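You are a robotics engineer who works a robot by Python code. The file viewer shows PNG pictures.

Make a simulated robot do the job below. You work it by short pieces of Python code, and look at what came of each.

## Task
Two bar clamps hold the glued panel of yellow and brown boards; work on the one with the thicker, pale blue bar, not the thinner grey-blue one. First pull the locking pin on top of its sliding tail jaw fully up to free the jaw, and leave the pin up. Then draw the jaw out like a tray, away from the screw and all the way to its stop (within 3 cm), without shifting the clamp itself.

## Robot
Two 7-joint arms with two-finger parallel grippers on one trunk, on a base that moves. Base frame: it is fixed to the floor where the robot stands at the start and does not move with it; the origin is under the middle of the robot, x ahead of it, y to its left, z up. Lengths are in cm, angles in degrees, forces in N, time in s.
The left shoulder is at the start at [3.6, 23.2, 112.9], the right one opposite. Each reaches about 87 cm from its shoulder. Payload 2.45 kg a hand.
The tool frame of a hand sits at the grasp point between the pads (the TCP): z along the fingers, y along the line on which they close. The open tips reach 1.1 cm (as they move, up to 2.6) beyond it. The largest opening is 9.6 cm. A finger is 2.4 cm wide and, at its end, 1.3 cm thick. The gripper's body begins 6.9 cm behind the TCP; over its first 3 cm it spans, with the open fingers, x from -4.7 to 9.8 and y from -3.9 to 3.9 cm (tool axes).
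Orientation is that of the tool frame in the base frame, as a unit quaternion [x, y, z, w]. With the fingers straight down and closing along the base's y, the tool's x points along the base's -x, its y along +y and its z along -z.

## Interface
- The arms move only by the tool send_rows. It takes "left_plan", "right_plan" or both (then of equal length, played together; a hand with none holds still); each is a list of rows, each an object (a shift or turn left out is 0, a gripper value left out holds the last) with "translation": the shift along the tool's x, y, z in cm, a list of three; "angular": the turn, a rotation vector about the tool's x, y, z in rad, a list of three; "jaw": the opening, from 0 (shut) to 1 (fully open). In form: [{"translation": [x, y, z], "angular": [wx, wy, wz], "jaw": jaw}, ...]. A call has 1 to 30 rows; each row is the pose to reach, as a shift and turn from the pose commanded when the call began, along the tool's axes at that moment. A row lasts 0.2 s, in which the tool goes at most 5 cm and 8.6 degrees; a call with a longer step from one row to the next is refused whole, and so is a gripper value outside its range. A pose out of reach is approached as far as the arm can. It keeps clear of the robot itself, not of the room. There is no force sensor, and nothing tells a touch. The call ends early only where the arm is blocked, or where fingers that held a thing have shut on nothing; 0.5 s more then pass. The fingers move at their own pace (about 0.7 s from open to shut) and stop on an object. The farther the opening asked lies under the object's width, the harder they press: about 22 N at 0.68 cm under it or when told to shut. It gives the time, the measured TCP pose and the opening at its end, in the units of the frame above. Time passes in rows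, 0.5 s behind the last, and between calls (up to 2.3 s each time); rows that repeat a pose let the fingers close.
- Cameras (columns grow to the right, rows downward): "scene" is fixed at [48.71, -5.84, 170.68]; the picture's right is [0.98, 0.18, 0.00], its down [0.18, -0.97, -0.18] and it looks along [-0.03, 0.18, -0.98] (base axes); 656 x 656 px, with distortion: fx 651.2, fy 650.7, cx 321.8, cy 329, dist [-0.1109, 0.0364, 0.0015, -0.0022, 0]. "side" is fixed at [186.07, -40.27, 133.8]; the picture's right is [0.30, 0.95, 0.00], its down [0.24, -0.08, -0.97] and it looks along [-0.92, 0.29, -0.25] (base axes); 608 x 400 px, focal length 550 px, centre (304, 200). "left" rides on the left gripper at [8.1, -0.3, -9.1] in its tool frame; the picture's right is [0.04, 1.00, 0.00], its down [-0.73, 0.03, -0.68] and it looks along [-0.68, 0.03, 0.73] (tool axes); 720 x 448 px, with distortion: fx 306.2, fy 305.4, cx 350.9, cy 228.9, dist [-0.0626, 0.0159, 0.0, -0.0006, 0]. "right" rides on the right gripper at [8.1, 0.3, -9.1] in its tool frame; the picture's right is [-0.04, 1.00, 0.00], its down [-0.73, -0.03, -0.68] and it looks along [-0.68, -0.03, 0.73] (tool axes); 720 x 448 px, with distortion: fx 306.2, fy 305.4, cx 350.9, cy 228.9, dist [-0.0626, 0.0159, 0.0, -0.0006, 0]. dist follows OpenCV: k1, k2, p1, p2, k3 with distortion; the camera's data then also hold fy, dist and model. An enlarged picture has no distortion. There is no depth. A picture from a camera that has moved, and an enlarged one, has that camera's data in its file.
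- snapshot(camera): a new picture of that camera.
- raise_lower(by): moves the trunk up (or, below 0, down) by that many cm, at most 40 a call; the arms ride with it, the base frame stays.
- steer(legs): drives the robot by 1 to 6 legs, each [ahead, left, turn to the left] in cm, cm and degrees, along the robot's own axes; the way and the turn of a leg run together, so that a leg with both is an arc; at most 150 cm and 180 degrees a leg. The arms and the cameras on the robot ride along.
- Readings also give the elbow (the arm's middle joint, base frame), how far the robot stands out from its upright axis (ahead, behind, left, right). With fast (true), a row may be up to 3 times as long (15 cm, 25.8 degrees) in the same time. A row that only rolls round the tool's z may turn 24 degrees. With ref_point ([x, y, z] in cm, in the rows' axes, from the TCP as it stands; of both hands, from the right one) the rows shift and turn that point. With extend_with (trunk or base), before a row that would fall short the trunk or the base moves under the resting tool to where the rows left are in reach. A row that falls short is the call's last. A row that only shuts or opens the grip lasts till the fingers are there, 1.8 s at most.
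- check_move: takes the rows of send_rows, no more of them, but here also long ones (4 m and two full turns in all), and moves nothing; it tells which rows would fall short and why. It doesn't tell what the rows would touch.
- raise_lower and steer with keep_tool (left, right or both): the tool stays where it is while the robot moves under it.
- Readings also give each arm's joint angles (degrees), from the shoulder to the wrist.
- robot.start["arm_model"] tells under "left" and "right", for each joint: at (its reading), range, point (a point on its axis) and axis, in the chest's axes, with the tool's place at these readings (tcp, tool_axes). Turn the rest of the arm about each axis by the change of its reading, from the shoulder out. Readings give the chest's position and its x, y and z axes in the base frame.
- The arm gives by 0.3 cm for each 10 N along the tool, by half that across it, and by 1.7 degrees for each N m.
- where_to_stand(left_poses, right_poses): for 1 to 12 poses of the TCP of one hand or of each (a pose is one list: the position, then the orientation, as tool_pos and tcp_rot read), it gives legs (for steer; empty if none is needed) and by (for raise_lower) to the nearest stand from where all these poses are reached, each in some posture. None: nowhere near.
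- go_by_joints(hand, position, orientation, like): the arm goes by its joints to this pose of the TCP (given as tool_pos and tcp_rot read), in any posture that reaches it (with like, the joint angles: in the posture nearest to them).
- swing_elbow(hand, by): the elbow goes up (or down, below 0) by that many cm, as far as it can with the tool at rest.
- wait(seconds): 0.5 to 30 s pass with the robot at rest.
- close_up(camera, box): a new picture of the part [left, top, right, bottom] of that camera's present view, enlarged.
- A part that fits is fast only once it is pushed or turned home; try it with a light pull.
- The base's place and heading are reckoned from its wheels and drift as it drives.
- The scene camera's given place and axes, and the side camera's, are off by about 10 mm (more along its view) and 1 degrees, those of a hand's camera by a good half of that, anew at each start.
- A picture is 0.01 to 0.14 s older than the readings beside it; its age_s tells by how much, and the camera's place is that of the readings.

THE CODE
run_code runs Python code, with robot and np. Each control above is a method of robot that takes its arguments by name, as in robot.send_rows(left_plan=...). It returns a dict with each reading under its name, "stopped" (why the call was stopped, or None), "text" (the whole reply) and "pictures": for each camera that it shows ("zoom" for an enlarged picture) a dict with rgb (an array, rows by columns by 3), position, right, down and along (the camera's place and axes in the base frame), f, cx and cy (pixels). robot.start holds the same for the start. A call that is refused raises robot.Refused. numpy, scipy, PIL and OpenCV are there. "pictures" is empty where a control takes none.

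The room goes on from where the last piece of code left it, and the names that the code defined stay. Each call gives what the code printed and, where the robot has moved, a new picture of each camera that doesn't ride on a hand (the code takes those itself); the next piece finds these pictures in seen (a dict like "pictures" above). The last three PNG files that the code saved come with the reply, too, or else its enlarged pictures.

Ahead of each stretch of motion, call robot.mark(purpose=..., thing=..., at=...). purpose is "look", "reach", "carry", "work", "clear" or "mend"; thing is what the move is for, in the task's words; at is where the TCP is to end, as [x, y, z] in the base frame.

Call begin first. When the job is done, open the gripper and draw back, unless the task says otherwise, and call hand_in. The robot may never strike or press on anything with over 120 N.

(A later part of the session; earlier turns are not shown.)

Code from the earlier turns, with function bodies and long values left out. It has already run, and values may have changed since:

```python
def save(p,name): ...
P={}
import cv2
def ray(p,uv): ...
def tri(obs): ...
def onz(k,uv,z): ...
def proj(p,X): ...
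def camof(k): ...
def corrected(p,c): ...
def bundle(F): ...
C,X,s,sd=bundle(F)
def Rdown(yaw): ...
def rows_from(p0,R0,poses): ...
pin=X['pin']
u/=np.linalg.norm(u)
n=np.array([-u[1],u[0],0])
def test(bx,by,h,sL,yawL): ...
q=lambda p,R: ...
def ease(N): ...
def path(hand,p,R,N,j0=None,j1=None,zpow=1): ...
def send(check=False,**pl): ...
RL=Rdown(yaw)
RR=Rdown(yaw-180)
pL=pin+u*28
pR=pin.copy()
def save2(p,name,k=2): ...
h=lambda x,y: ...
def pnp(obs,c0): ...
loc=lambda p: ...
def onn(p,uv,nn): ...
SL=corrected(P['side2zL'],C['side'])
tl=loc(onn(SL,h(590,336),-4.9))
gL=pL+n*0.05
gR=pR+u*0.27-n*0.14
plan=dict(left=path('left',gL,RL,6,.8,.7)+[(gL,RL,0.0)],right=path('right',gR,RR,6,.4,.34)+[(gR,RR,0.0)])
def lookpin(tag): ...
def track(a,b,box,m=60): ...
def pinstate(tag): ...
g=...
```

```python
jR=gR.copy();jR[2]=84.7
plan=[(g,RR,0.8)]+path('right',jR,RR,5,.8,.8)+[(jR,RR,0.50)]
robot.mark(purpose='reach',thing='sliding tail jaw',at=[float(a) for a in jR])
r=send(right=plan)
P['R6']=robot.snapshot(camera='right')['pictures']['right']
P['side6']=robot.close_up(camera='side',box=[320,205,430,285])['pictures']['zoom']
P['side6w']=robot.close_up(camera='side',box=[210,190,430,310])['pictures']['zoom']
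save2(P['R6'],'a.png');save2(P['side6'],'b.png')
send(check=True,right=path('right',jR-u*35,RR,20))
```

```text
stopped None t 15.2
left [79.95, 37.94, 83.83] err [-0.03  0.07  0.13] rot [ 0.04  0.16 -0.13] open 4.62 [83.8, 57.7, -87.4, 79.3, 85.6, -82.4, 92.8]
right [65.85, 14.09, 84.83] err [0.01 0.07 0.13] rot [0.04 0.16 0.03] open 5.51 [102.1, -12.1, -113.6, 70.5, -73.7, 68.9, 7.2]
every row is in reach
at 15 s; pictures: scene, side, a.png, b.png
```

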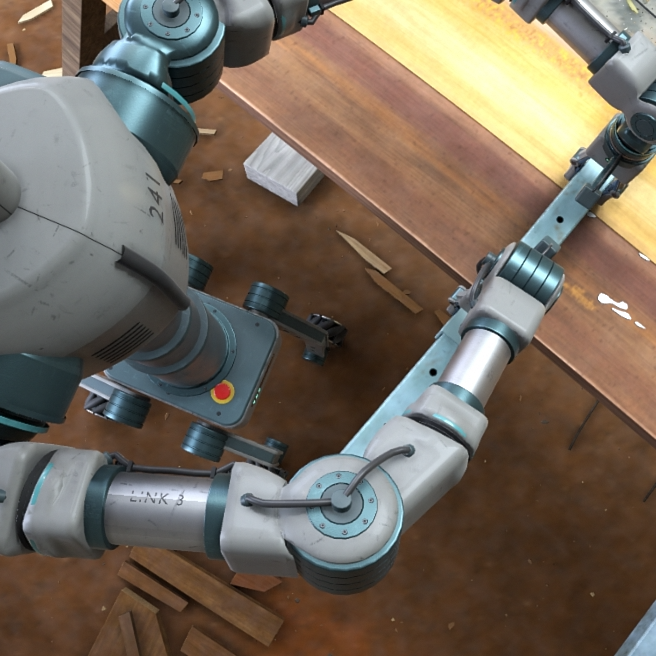

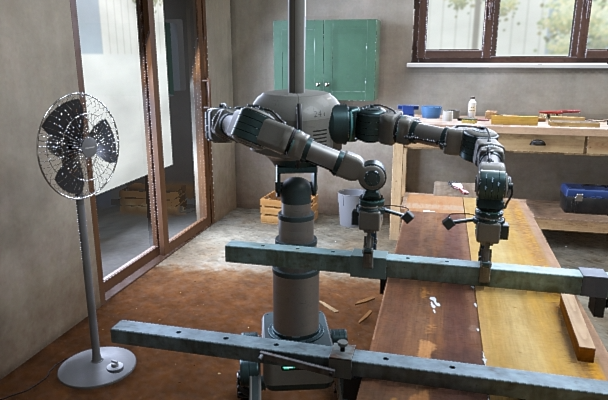

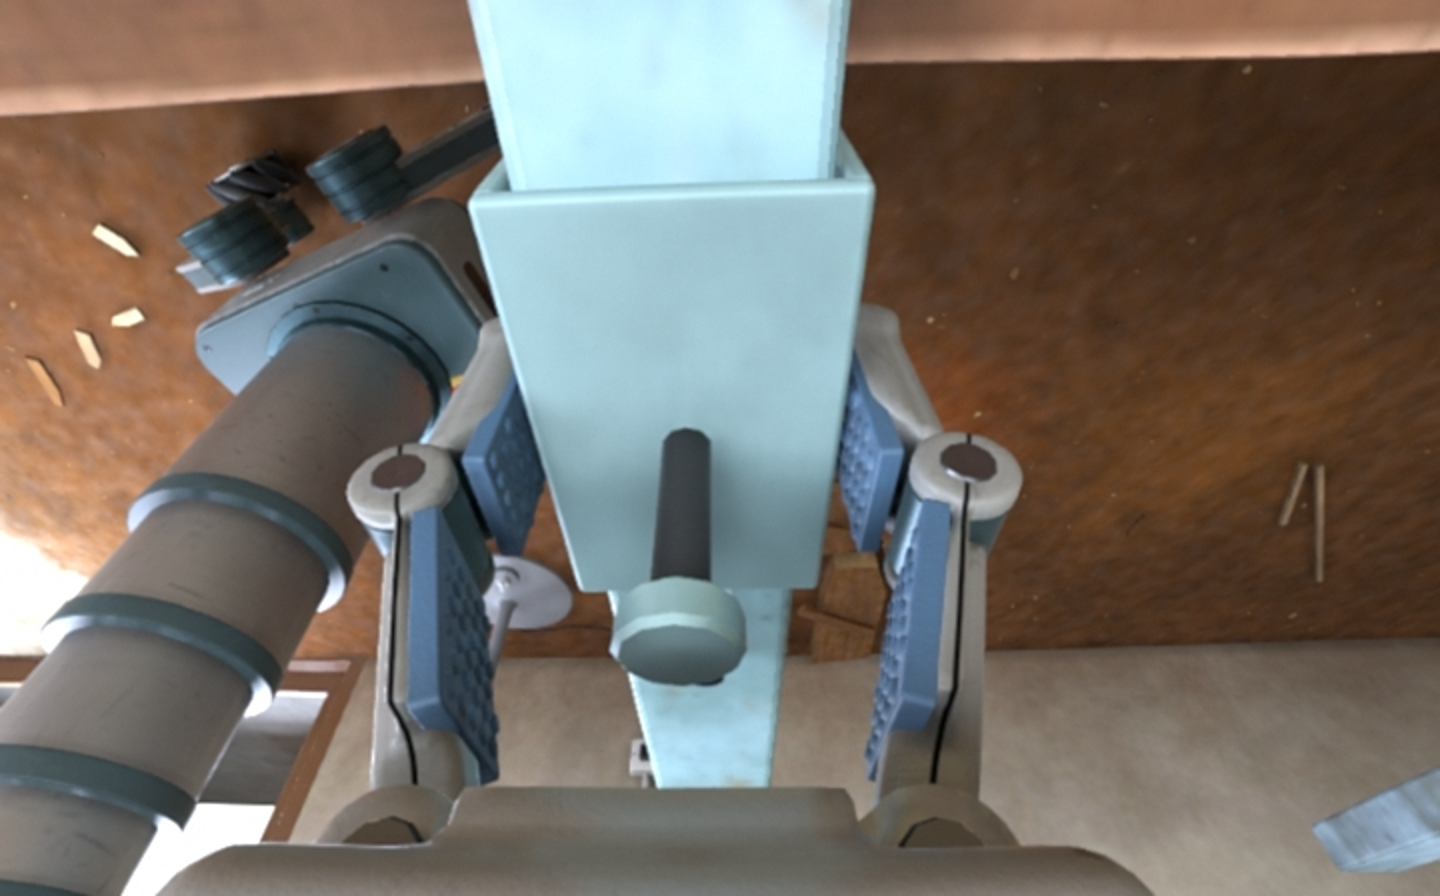

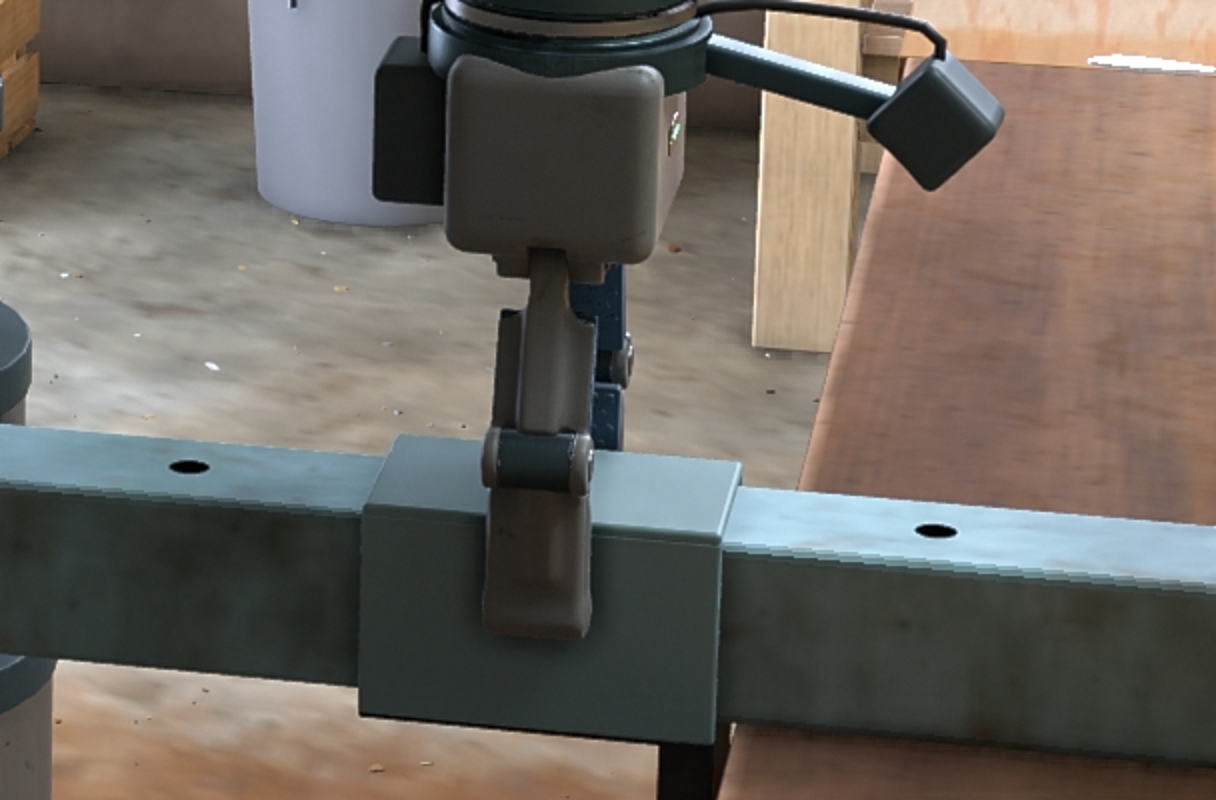

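```python
a_=np.radians(59.15);ud=np.array([np.cos(a_),np.sin(a_),0])
P['R6z']=robot.close_up(camera='right',box=[200,60,480,360])['pictures']['zoom']
def state():
    P['Rn']=robot.close_up(camera='right',box=[200,60,480,360])['pictures']['zoom']
    P['hd']=robot.close_up(camera='side',box=[488,250,608,330])['pictures']['zoom']
    P['tl']=robot.close_up(camera='side',box=[210,220,330,290])['pictures']['zoom']
    P['sz']=robot.close_up(camera='scene',box=[420,260,540,380])['pictures']['zoom']
    P['sw']=robot.close_up(camera='side',box=[210,190,430,310])['pictures']['zoom']
    sl=track(P['R6z'],P['Rn'],(320,200,400,410),100)
    hd=track(P['side_head'],P['hd'],(440,70,580,345),25)
    tl=track(P['side_tail'],P['tl'],(60,115,125,250),40)
    hs=track(P['scene_z'],P['sz'],(515,22,575,82),40)
    print('slip px',sl,'head',hd,'tail',tl,'hole (scene, 40px/cm)',hs)
    save(P['Rn'],'a.png');save2(P['sw'],'b.png')
    return sl,hd,tl,hs
D=14
e=jR-ud*D
robot.mark(purpose='work',thing='sliding tail jaw',at=[float(a) for a in e])
r=send(right=path('right',e,RR,12,.535,.535))
state();
```

```text
stopped None t 17.9
left [79.95, 37.94, 83.83] err [-0.03  0.07  0.13] rot [ 0.09  0.31 -0.13] open 4.62 [84.0, 57.7, -87.3, 79.3, 85.6, -82.6, 92.7]
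right [58.58, 2.1, 84.8] err [-0.08  0.1   0.1 ] rot [ 0.19  0.37 -0.13] open 5.51 [109.7, 9.0, -118.8, 103.7, -80.4, 60.9, 17.3]
slip px [-0.32 -1.37  0.98] head [0.06 0.03 1.  ] tail [ 0.93 -0.95  1.  ] hole (scene, 40px/cm) [-1.76 -1.52  0.99]
at 18 s; pictures: scene, side, a.png, b.png
```

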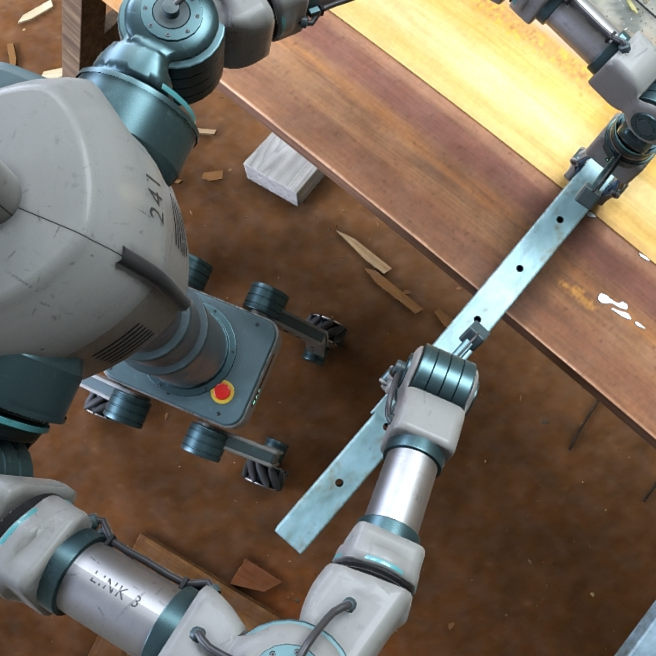

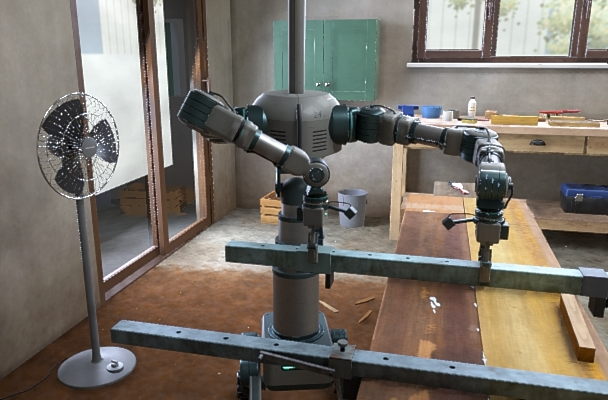

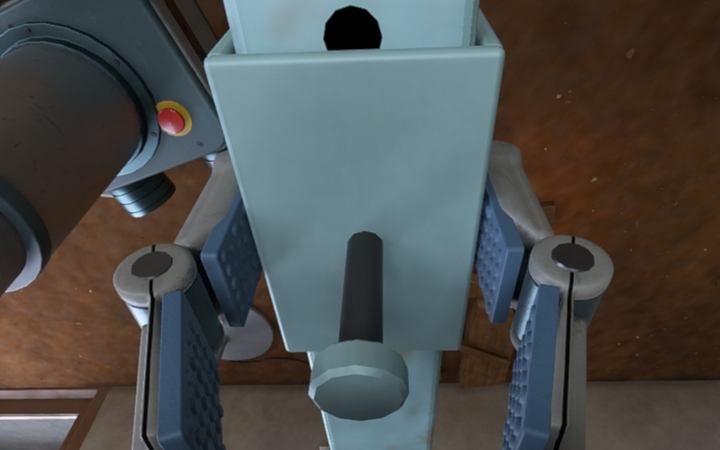

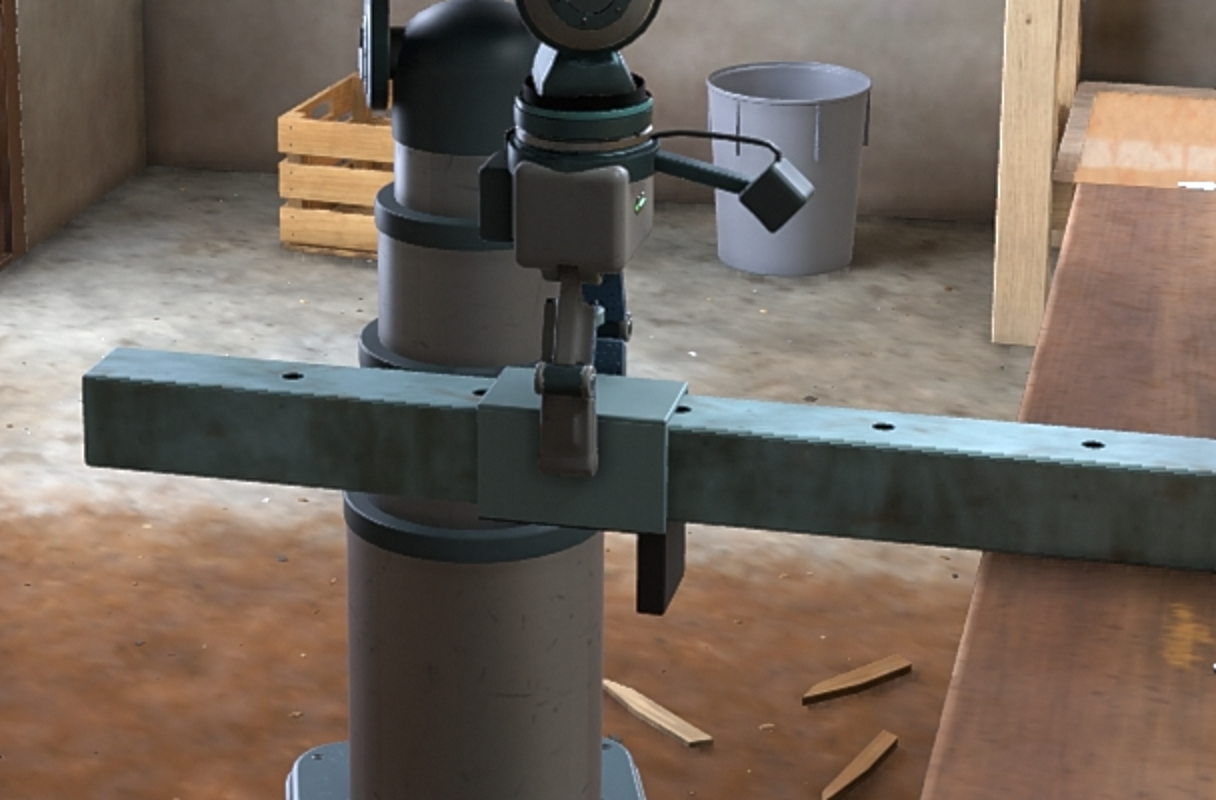

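```python
for Dn in (19.6,24.5,29.1,31.8,34.4):
    e=jR-ud*Dn-n*0.05
    robot.mark(purpose='work',thing='sliding tail jaw',at=[float(a) for a in e])
    r=send(right=path('right',e,RR,6 if Dn-D>4 else 4));D=Dn
    sl,hd,tl,hs=state()
    lag=(np.array(r['right_tool_pos'])-e)@ud;print('D',D,'lag',lag)
    if r['stopped'] or lag>0.25 or abs(sl[1])>6 or sl[2]<.8 or abs(hd[0])>2:break
```

```text
stopped None t 19.4
left [79.94, 37.94, 83.83] err [-0.04  0.07  0.13] rot [-0.01  0.26 -0.23] open 4.62 [84.0, 57.7, -87.3, 79.3, 85.6, -82.6, 92.8]
right [55.79, -2.76, 84.79] err [-0.04  0.07  0.09] rot [ 0.34  0.33 -0.23] open 5.51 [112.2, 16.7, -121.9, 113.0, -83.3, 58.8, 18.4]
slip px [-0.88 -1.02  0.96] head [-0.02 -0.27  1.  ] tail [ 0.04 -0.14  1.  ] hole (scene, 40px/cm) [-0.84 -0.59  0.99]
D 19.6 lag 0.04355010959458068
stopped None t 21.0
left [79.94, 37.94, 83.83] err [-0.04  0.07  0.13] rot [ 0.09  0.31 -0.23] open 4.62 [84.0, 57.7, -87.3, 79.2, 85.7, -82.5, 92.7]
right [53.34, -6.89, 84.81] err [0.02 0.15 0.11] rot [ 0.34  0.33 -0.23] open 5.51 [113.9, 24.1, -124.6, 120.3, -86.9, 58.3, 18.9]
slip px [-0.69 -1.04  0.95] head [-0.02 -0.28  1.  ] tail [ 0.02 -0.15  0.99] hole (scene, 40px/cm) [-0.82 -0.57  0.99]
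D 24.5 lag 0.14155152041031696
stopped None t 22.7
left [79.94, 37.94, 83.83] err [-0.04  0.07  0.13] rot [ 0.09  0.31 -0.23] open 4.62 [83.9, 57.7, -87.3, 79.2, 85.7, -82.5, 92.8]
right [51.06, -10.8, 84.9] err [0.1  0.19 0.2 ] rot [ 0.07  0.57 -0.28] open 5.51 [114.9, 31.9, -126.9, 126.4, -90.8, 58.7, 18.0]
slip px [-0.3  -2.17  0.93] head [-0.03 -0.28  1.  ] tail [ 0.01 -0.18  0.99] hole (scene, 40px/cm) [-0.82 -0.54  0.99]
D 29.1 lag 0.21560041456804815
stopped None t 23.9
left [79.91, 37.76, 83.93] err [-0.07 -0.11  0.23] rot [ 0.13  0.47 -0.23] open 4.62 [83.7, 57.6, -87.4, 79.1, 85.8, -82.4, 92.9]
right [49.83, -13.04, 84.88] err [0.26 0.27 0.18] rot [-0.29  0.75 -0.38] open 5.51 [113.2, 38.1, -125.7, 129.4, -94.1, 61.6, 16.6]
slip px [  -6.48 -100.      0.77] head [-3.45 -0.99  0.99] tail [-3.34  0.37  0.99] hole (scene, 40px/cm) [-3.12  4.32  1.  ]
D 31.8 lag 0.36179743126801694
at 24 s; pictures: scene, side, a.png, b.png
```

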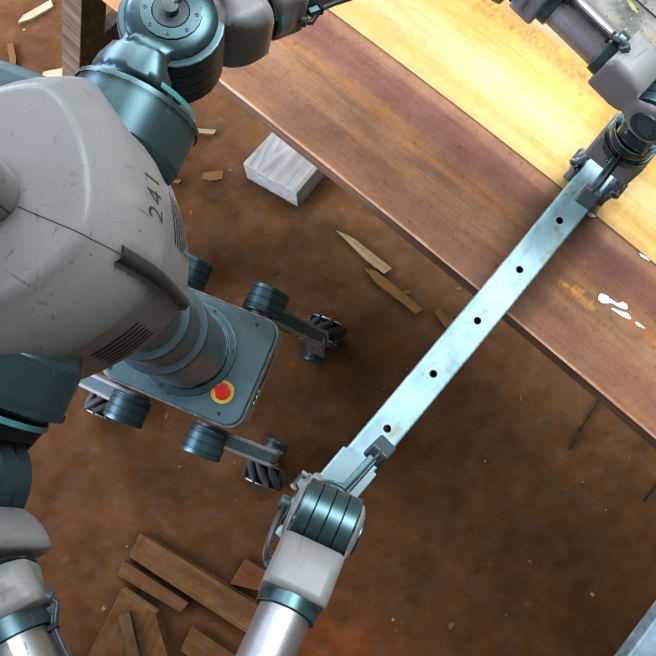

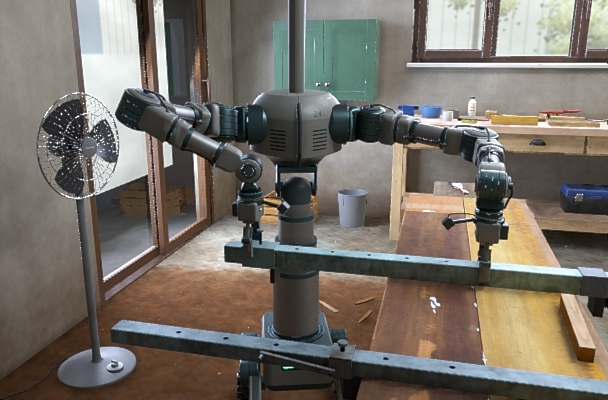

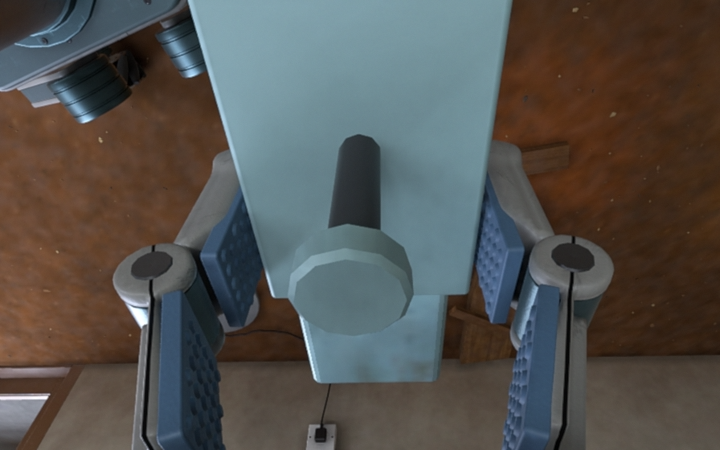

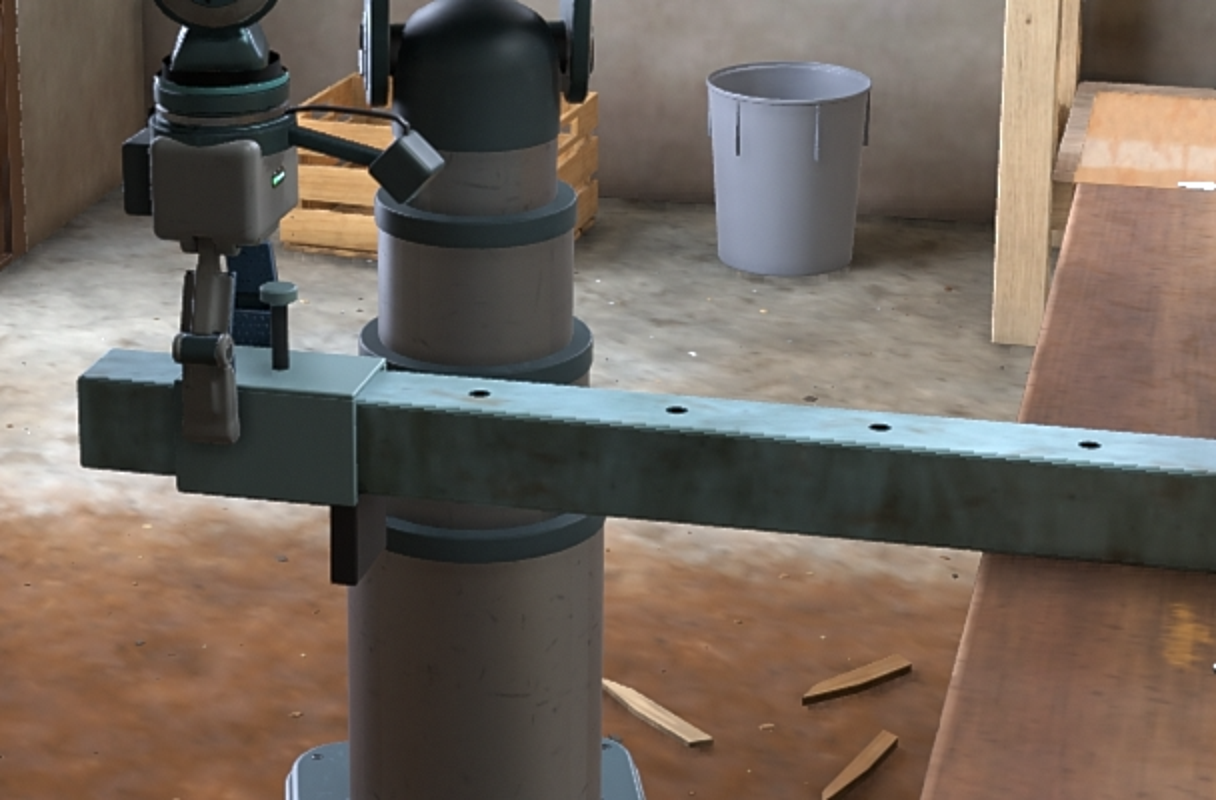

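```python
eR=e+[0,0,15];eL=gL+[0,0,13]
plan=dict(right=[(e,RR,.9)]+path('right',eR,RR,11,.9,1.),
          left=[(gL,RL,0.)]+[(gL,RL,1.)]*4+path('left',eL,RL,7,1.,1.))
if send(check=True,**plan):
    robot.mark(purpose='clear',thing='sliding tail jaw and pale blue bar',at=[float(a) for a in eR])
    r=send(**plan)
    state()
    P['scene_tail2']=robot.close_up(camera='scene',box=[260,430,400,570])['pictures']['zoom']
    save2(P['tl'],'a.png');save(robot.snapshot(camera='right')['pictures']['right'],'c.png')
```

```text
every row is in reach
stopped None t 27.3
left [80.05, 37.94, 97.1] err [0.07 0.07 0.4 ] rot [ 0.16 -0.04 -0.03] open 9.57 [96.4, 58.2, -84.4, 80.1, 89.6, -97.1, 92.9]
right [49.57, -13.31, 99.79] err [-0.   -0.    0.09] rot [-0.16  0.04 -0.38] open 9.35 [129.7, 42.7, -113.9, 129.7, -69.6, 75.4, 7.7]
slip px [ 19.81 -83.07   0.56] head [-3.47 -0.99  0.99] tail [-3.27  0.68  0.99] hole (scene, 40px/cm) [-3.14  4.32  0.99]
at 27 s; pictures: scene, side, b.png, a.png, c.png
```

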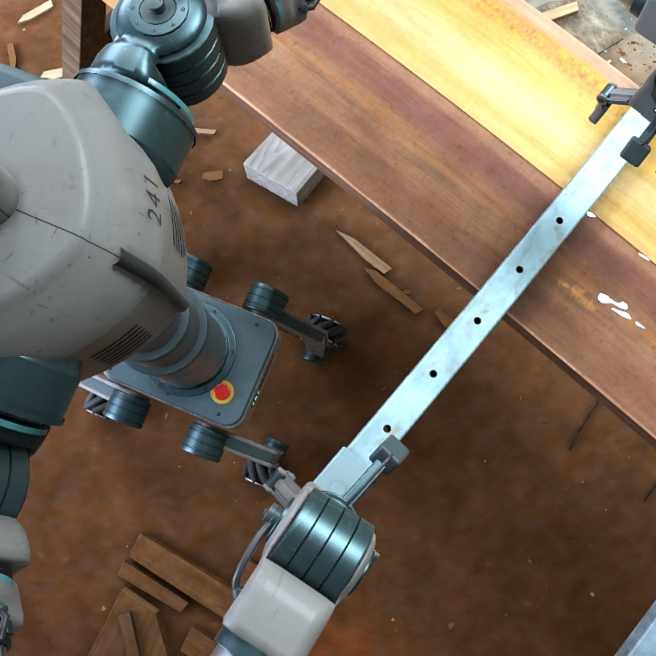

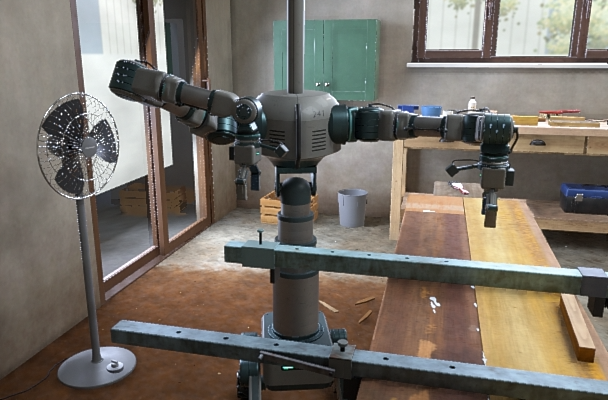

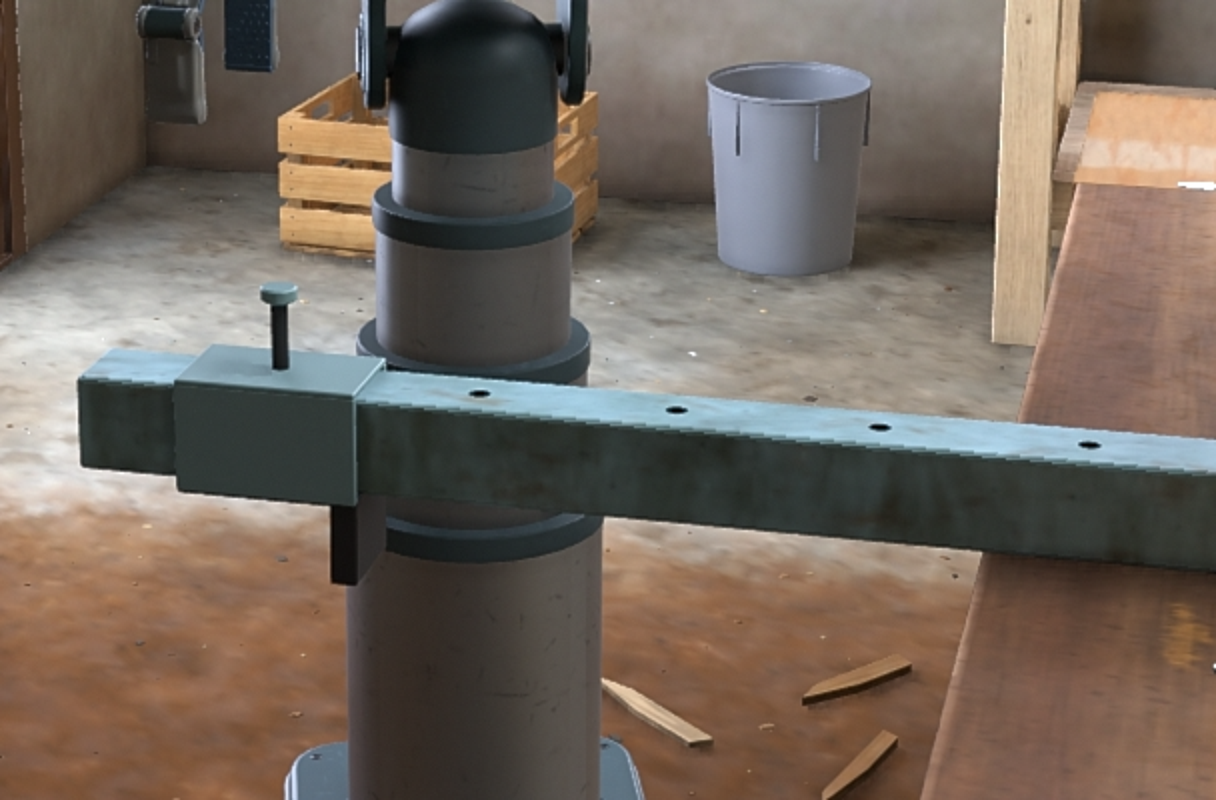

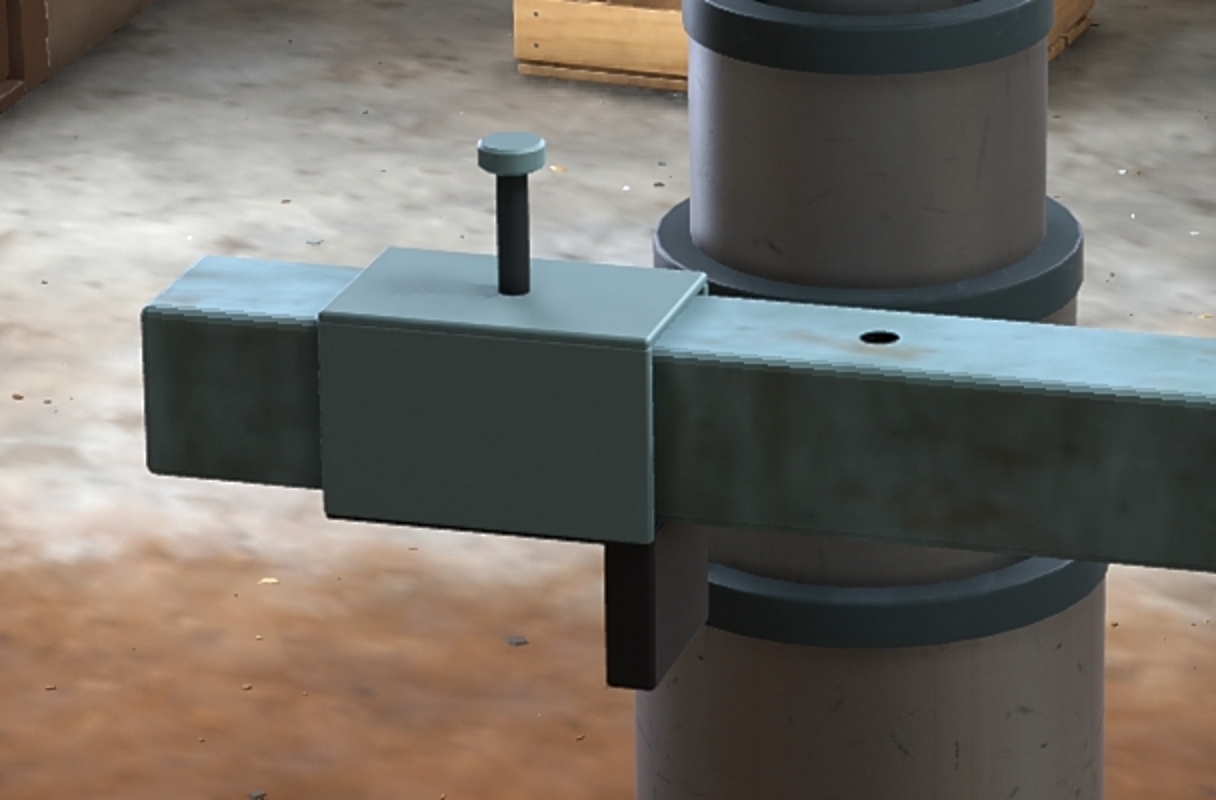

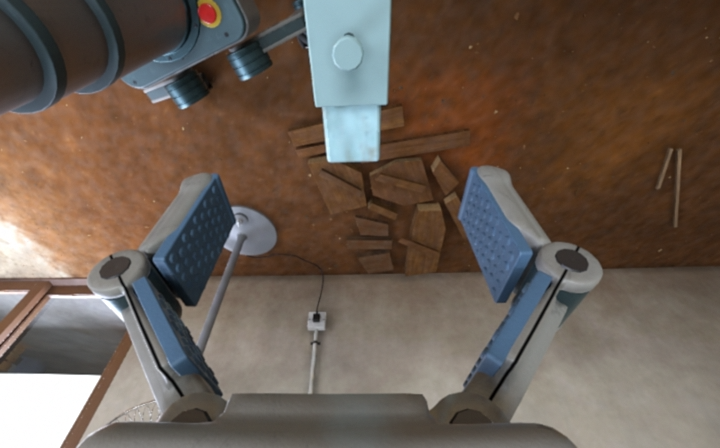

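```python
ST=corrected(P['tl'],C['side'])
top=loc(onn(ST,h(511,142),0));base=loc(onn(ST,h(514,290),0))
print(top,base,'pin rise',top[2]-base[2]-(87.79-85.97))
print('bar shift',loc(onn(ST,h(879.5,337.5),0))-loc(onn(ST,(443,168.5),0)))
```

```text
[-29.09   0.    90.18] [-29.11  -0.    86.11] pin rise 2.25
bar shift [-0.18  0.   -0.01]
at 27 s; pictures: none, as the robot has not moved
```

```python
S0=corrected(P['side2z'],C['side'])
from scipy.ndimage import map_coordinates
def prof(Q,s,nn,z0,z1):
    zs=np.arange(z0,z1,0.01);G=cv2.GaussianBlur(Q['rgb'].astype('float32').mean(2),(0,0),.7);v=0
    for ds in (-.1,0,.1):
        uv=np.array([proj(Q,np.r_[(pin+u*(s+ds)+n*nn)[:2],z]) for z in zs]);v=v+map_coordinates(G,[uv[:,1],uv[:,0]],order=3)
    d=np.gradient(v);return zs[d.argmin()].round(2),zs[d.argmax()].round(2)
a=prof(S0,0.05,-.4,85.6,87.4);b=prof(ST,-29.0,-.4,85.8,89.8)
print('visible stem start',a,'end',b,'rise',(b[1]-b[0])-(a[1]-a[0]))
S5=corrected(P['side5z'],C['side'])
print('finger rise at stop',onn(S5,(276,239-45.53),-2.1)[2]-onn(S5,(276,239),-2.1)[2])
Q=corrected(P['R5z'],C['R']);k0=np.array([65.74,13.97,91.08-1.2]);print('px per cm slip',proj(Q,k0)-proj(Q,k0-[0,0,1]))
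for nm,Qq,s in (('start',S0,0),('end',ST,-29.1)):
    zc=87.1 if s==0 else 89.5
    o=Qq['position'];c=np.r_[(pin+u*s)[:2],zc];print(nm,'stem hidden by knob',.47*(o[2]-zc)/np.linalg.norm((o-c)[:2]))
```

```text
visible stem start (np.float64(86.0), np.float64(86.98)) end (np.float64(86.1), np.float64(89.41)) rise 2.3299999999999983
finger rise at stop 2.393487856266006
px per cm slip [-0.69825737 26.59656348]
start stem hidden by knob 0.16661857761143115
end stem hidden by knob 0.15075280938898927
at 27 s; pictures: none, as the robot has not moved
```

Request:
hand_in()

```text
Handed in.
```

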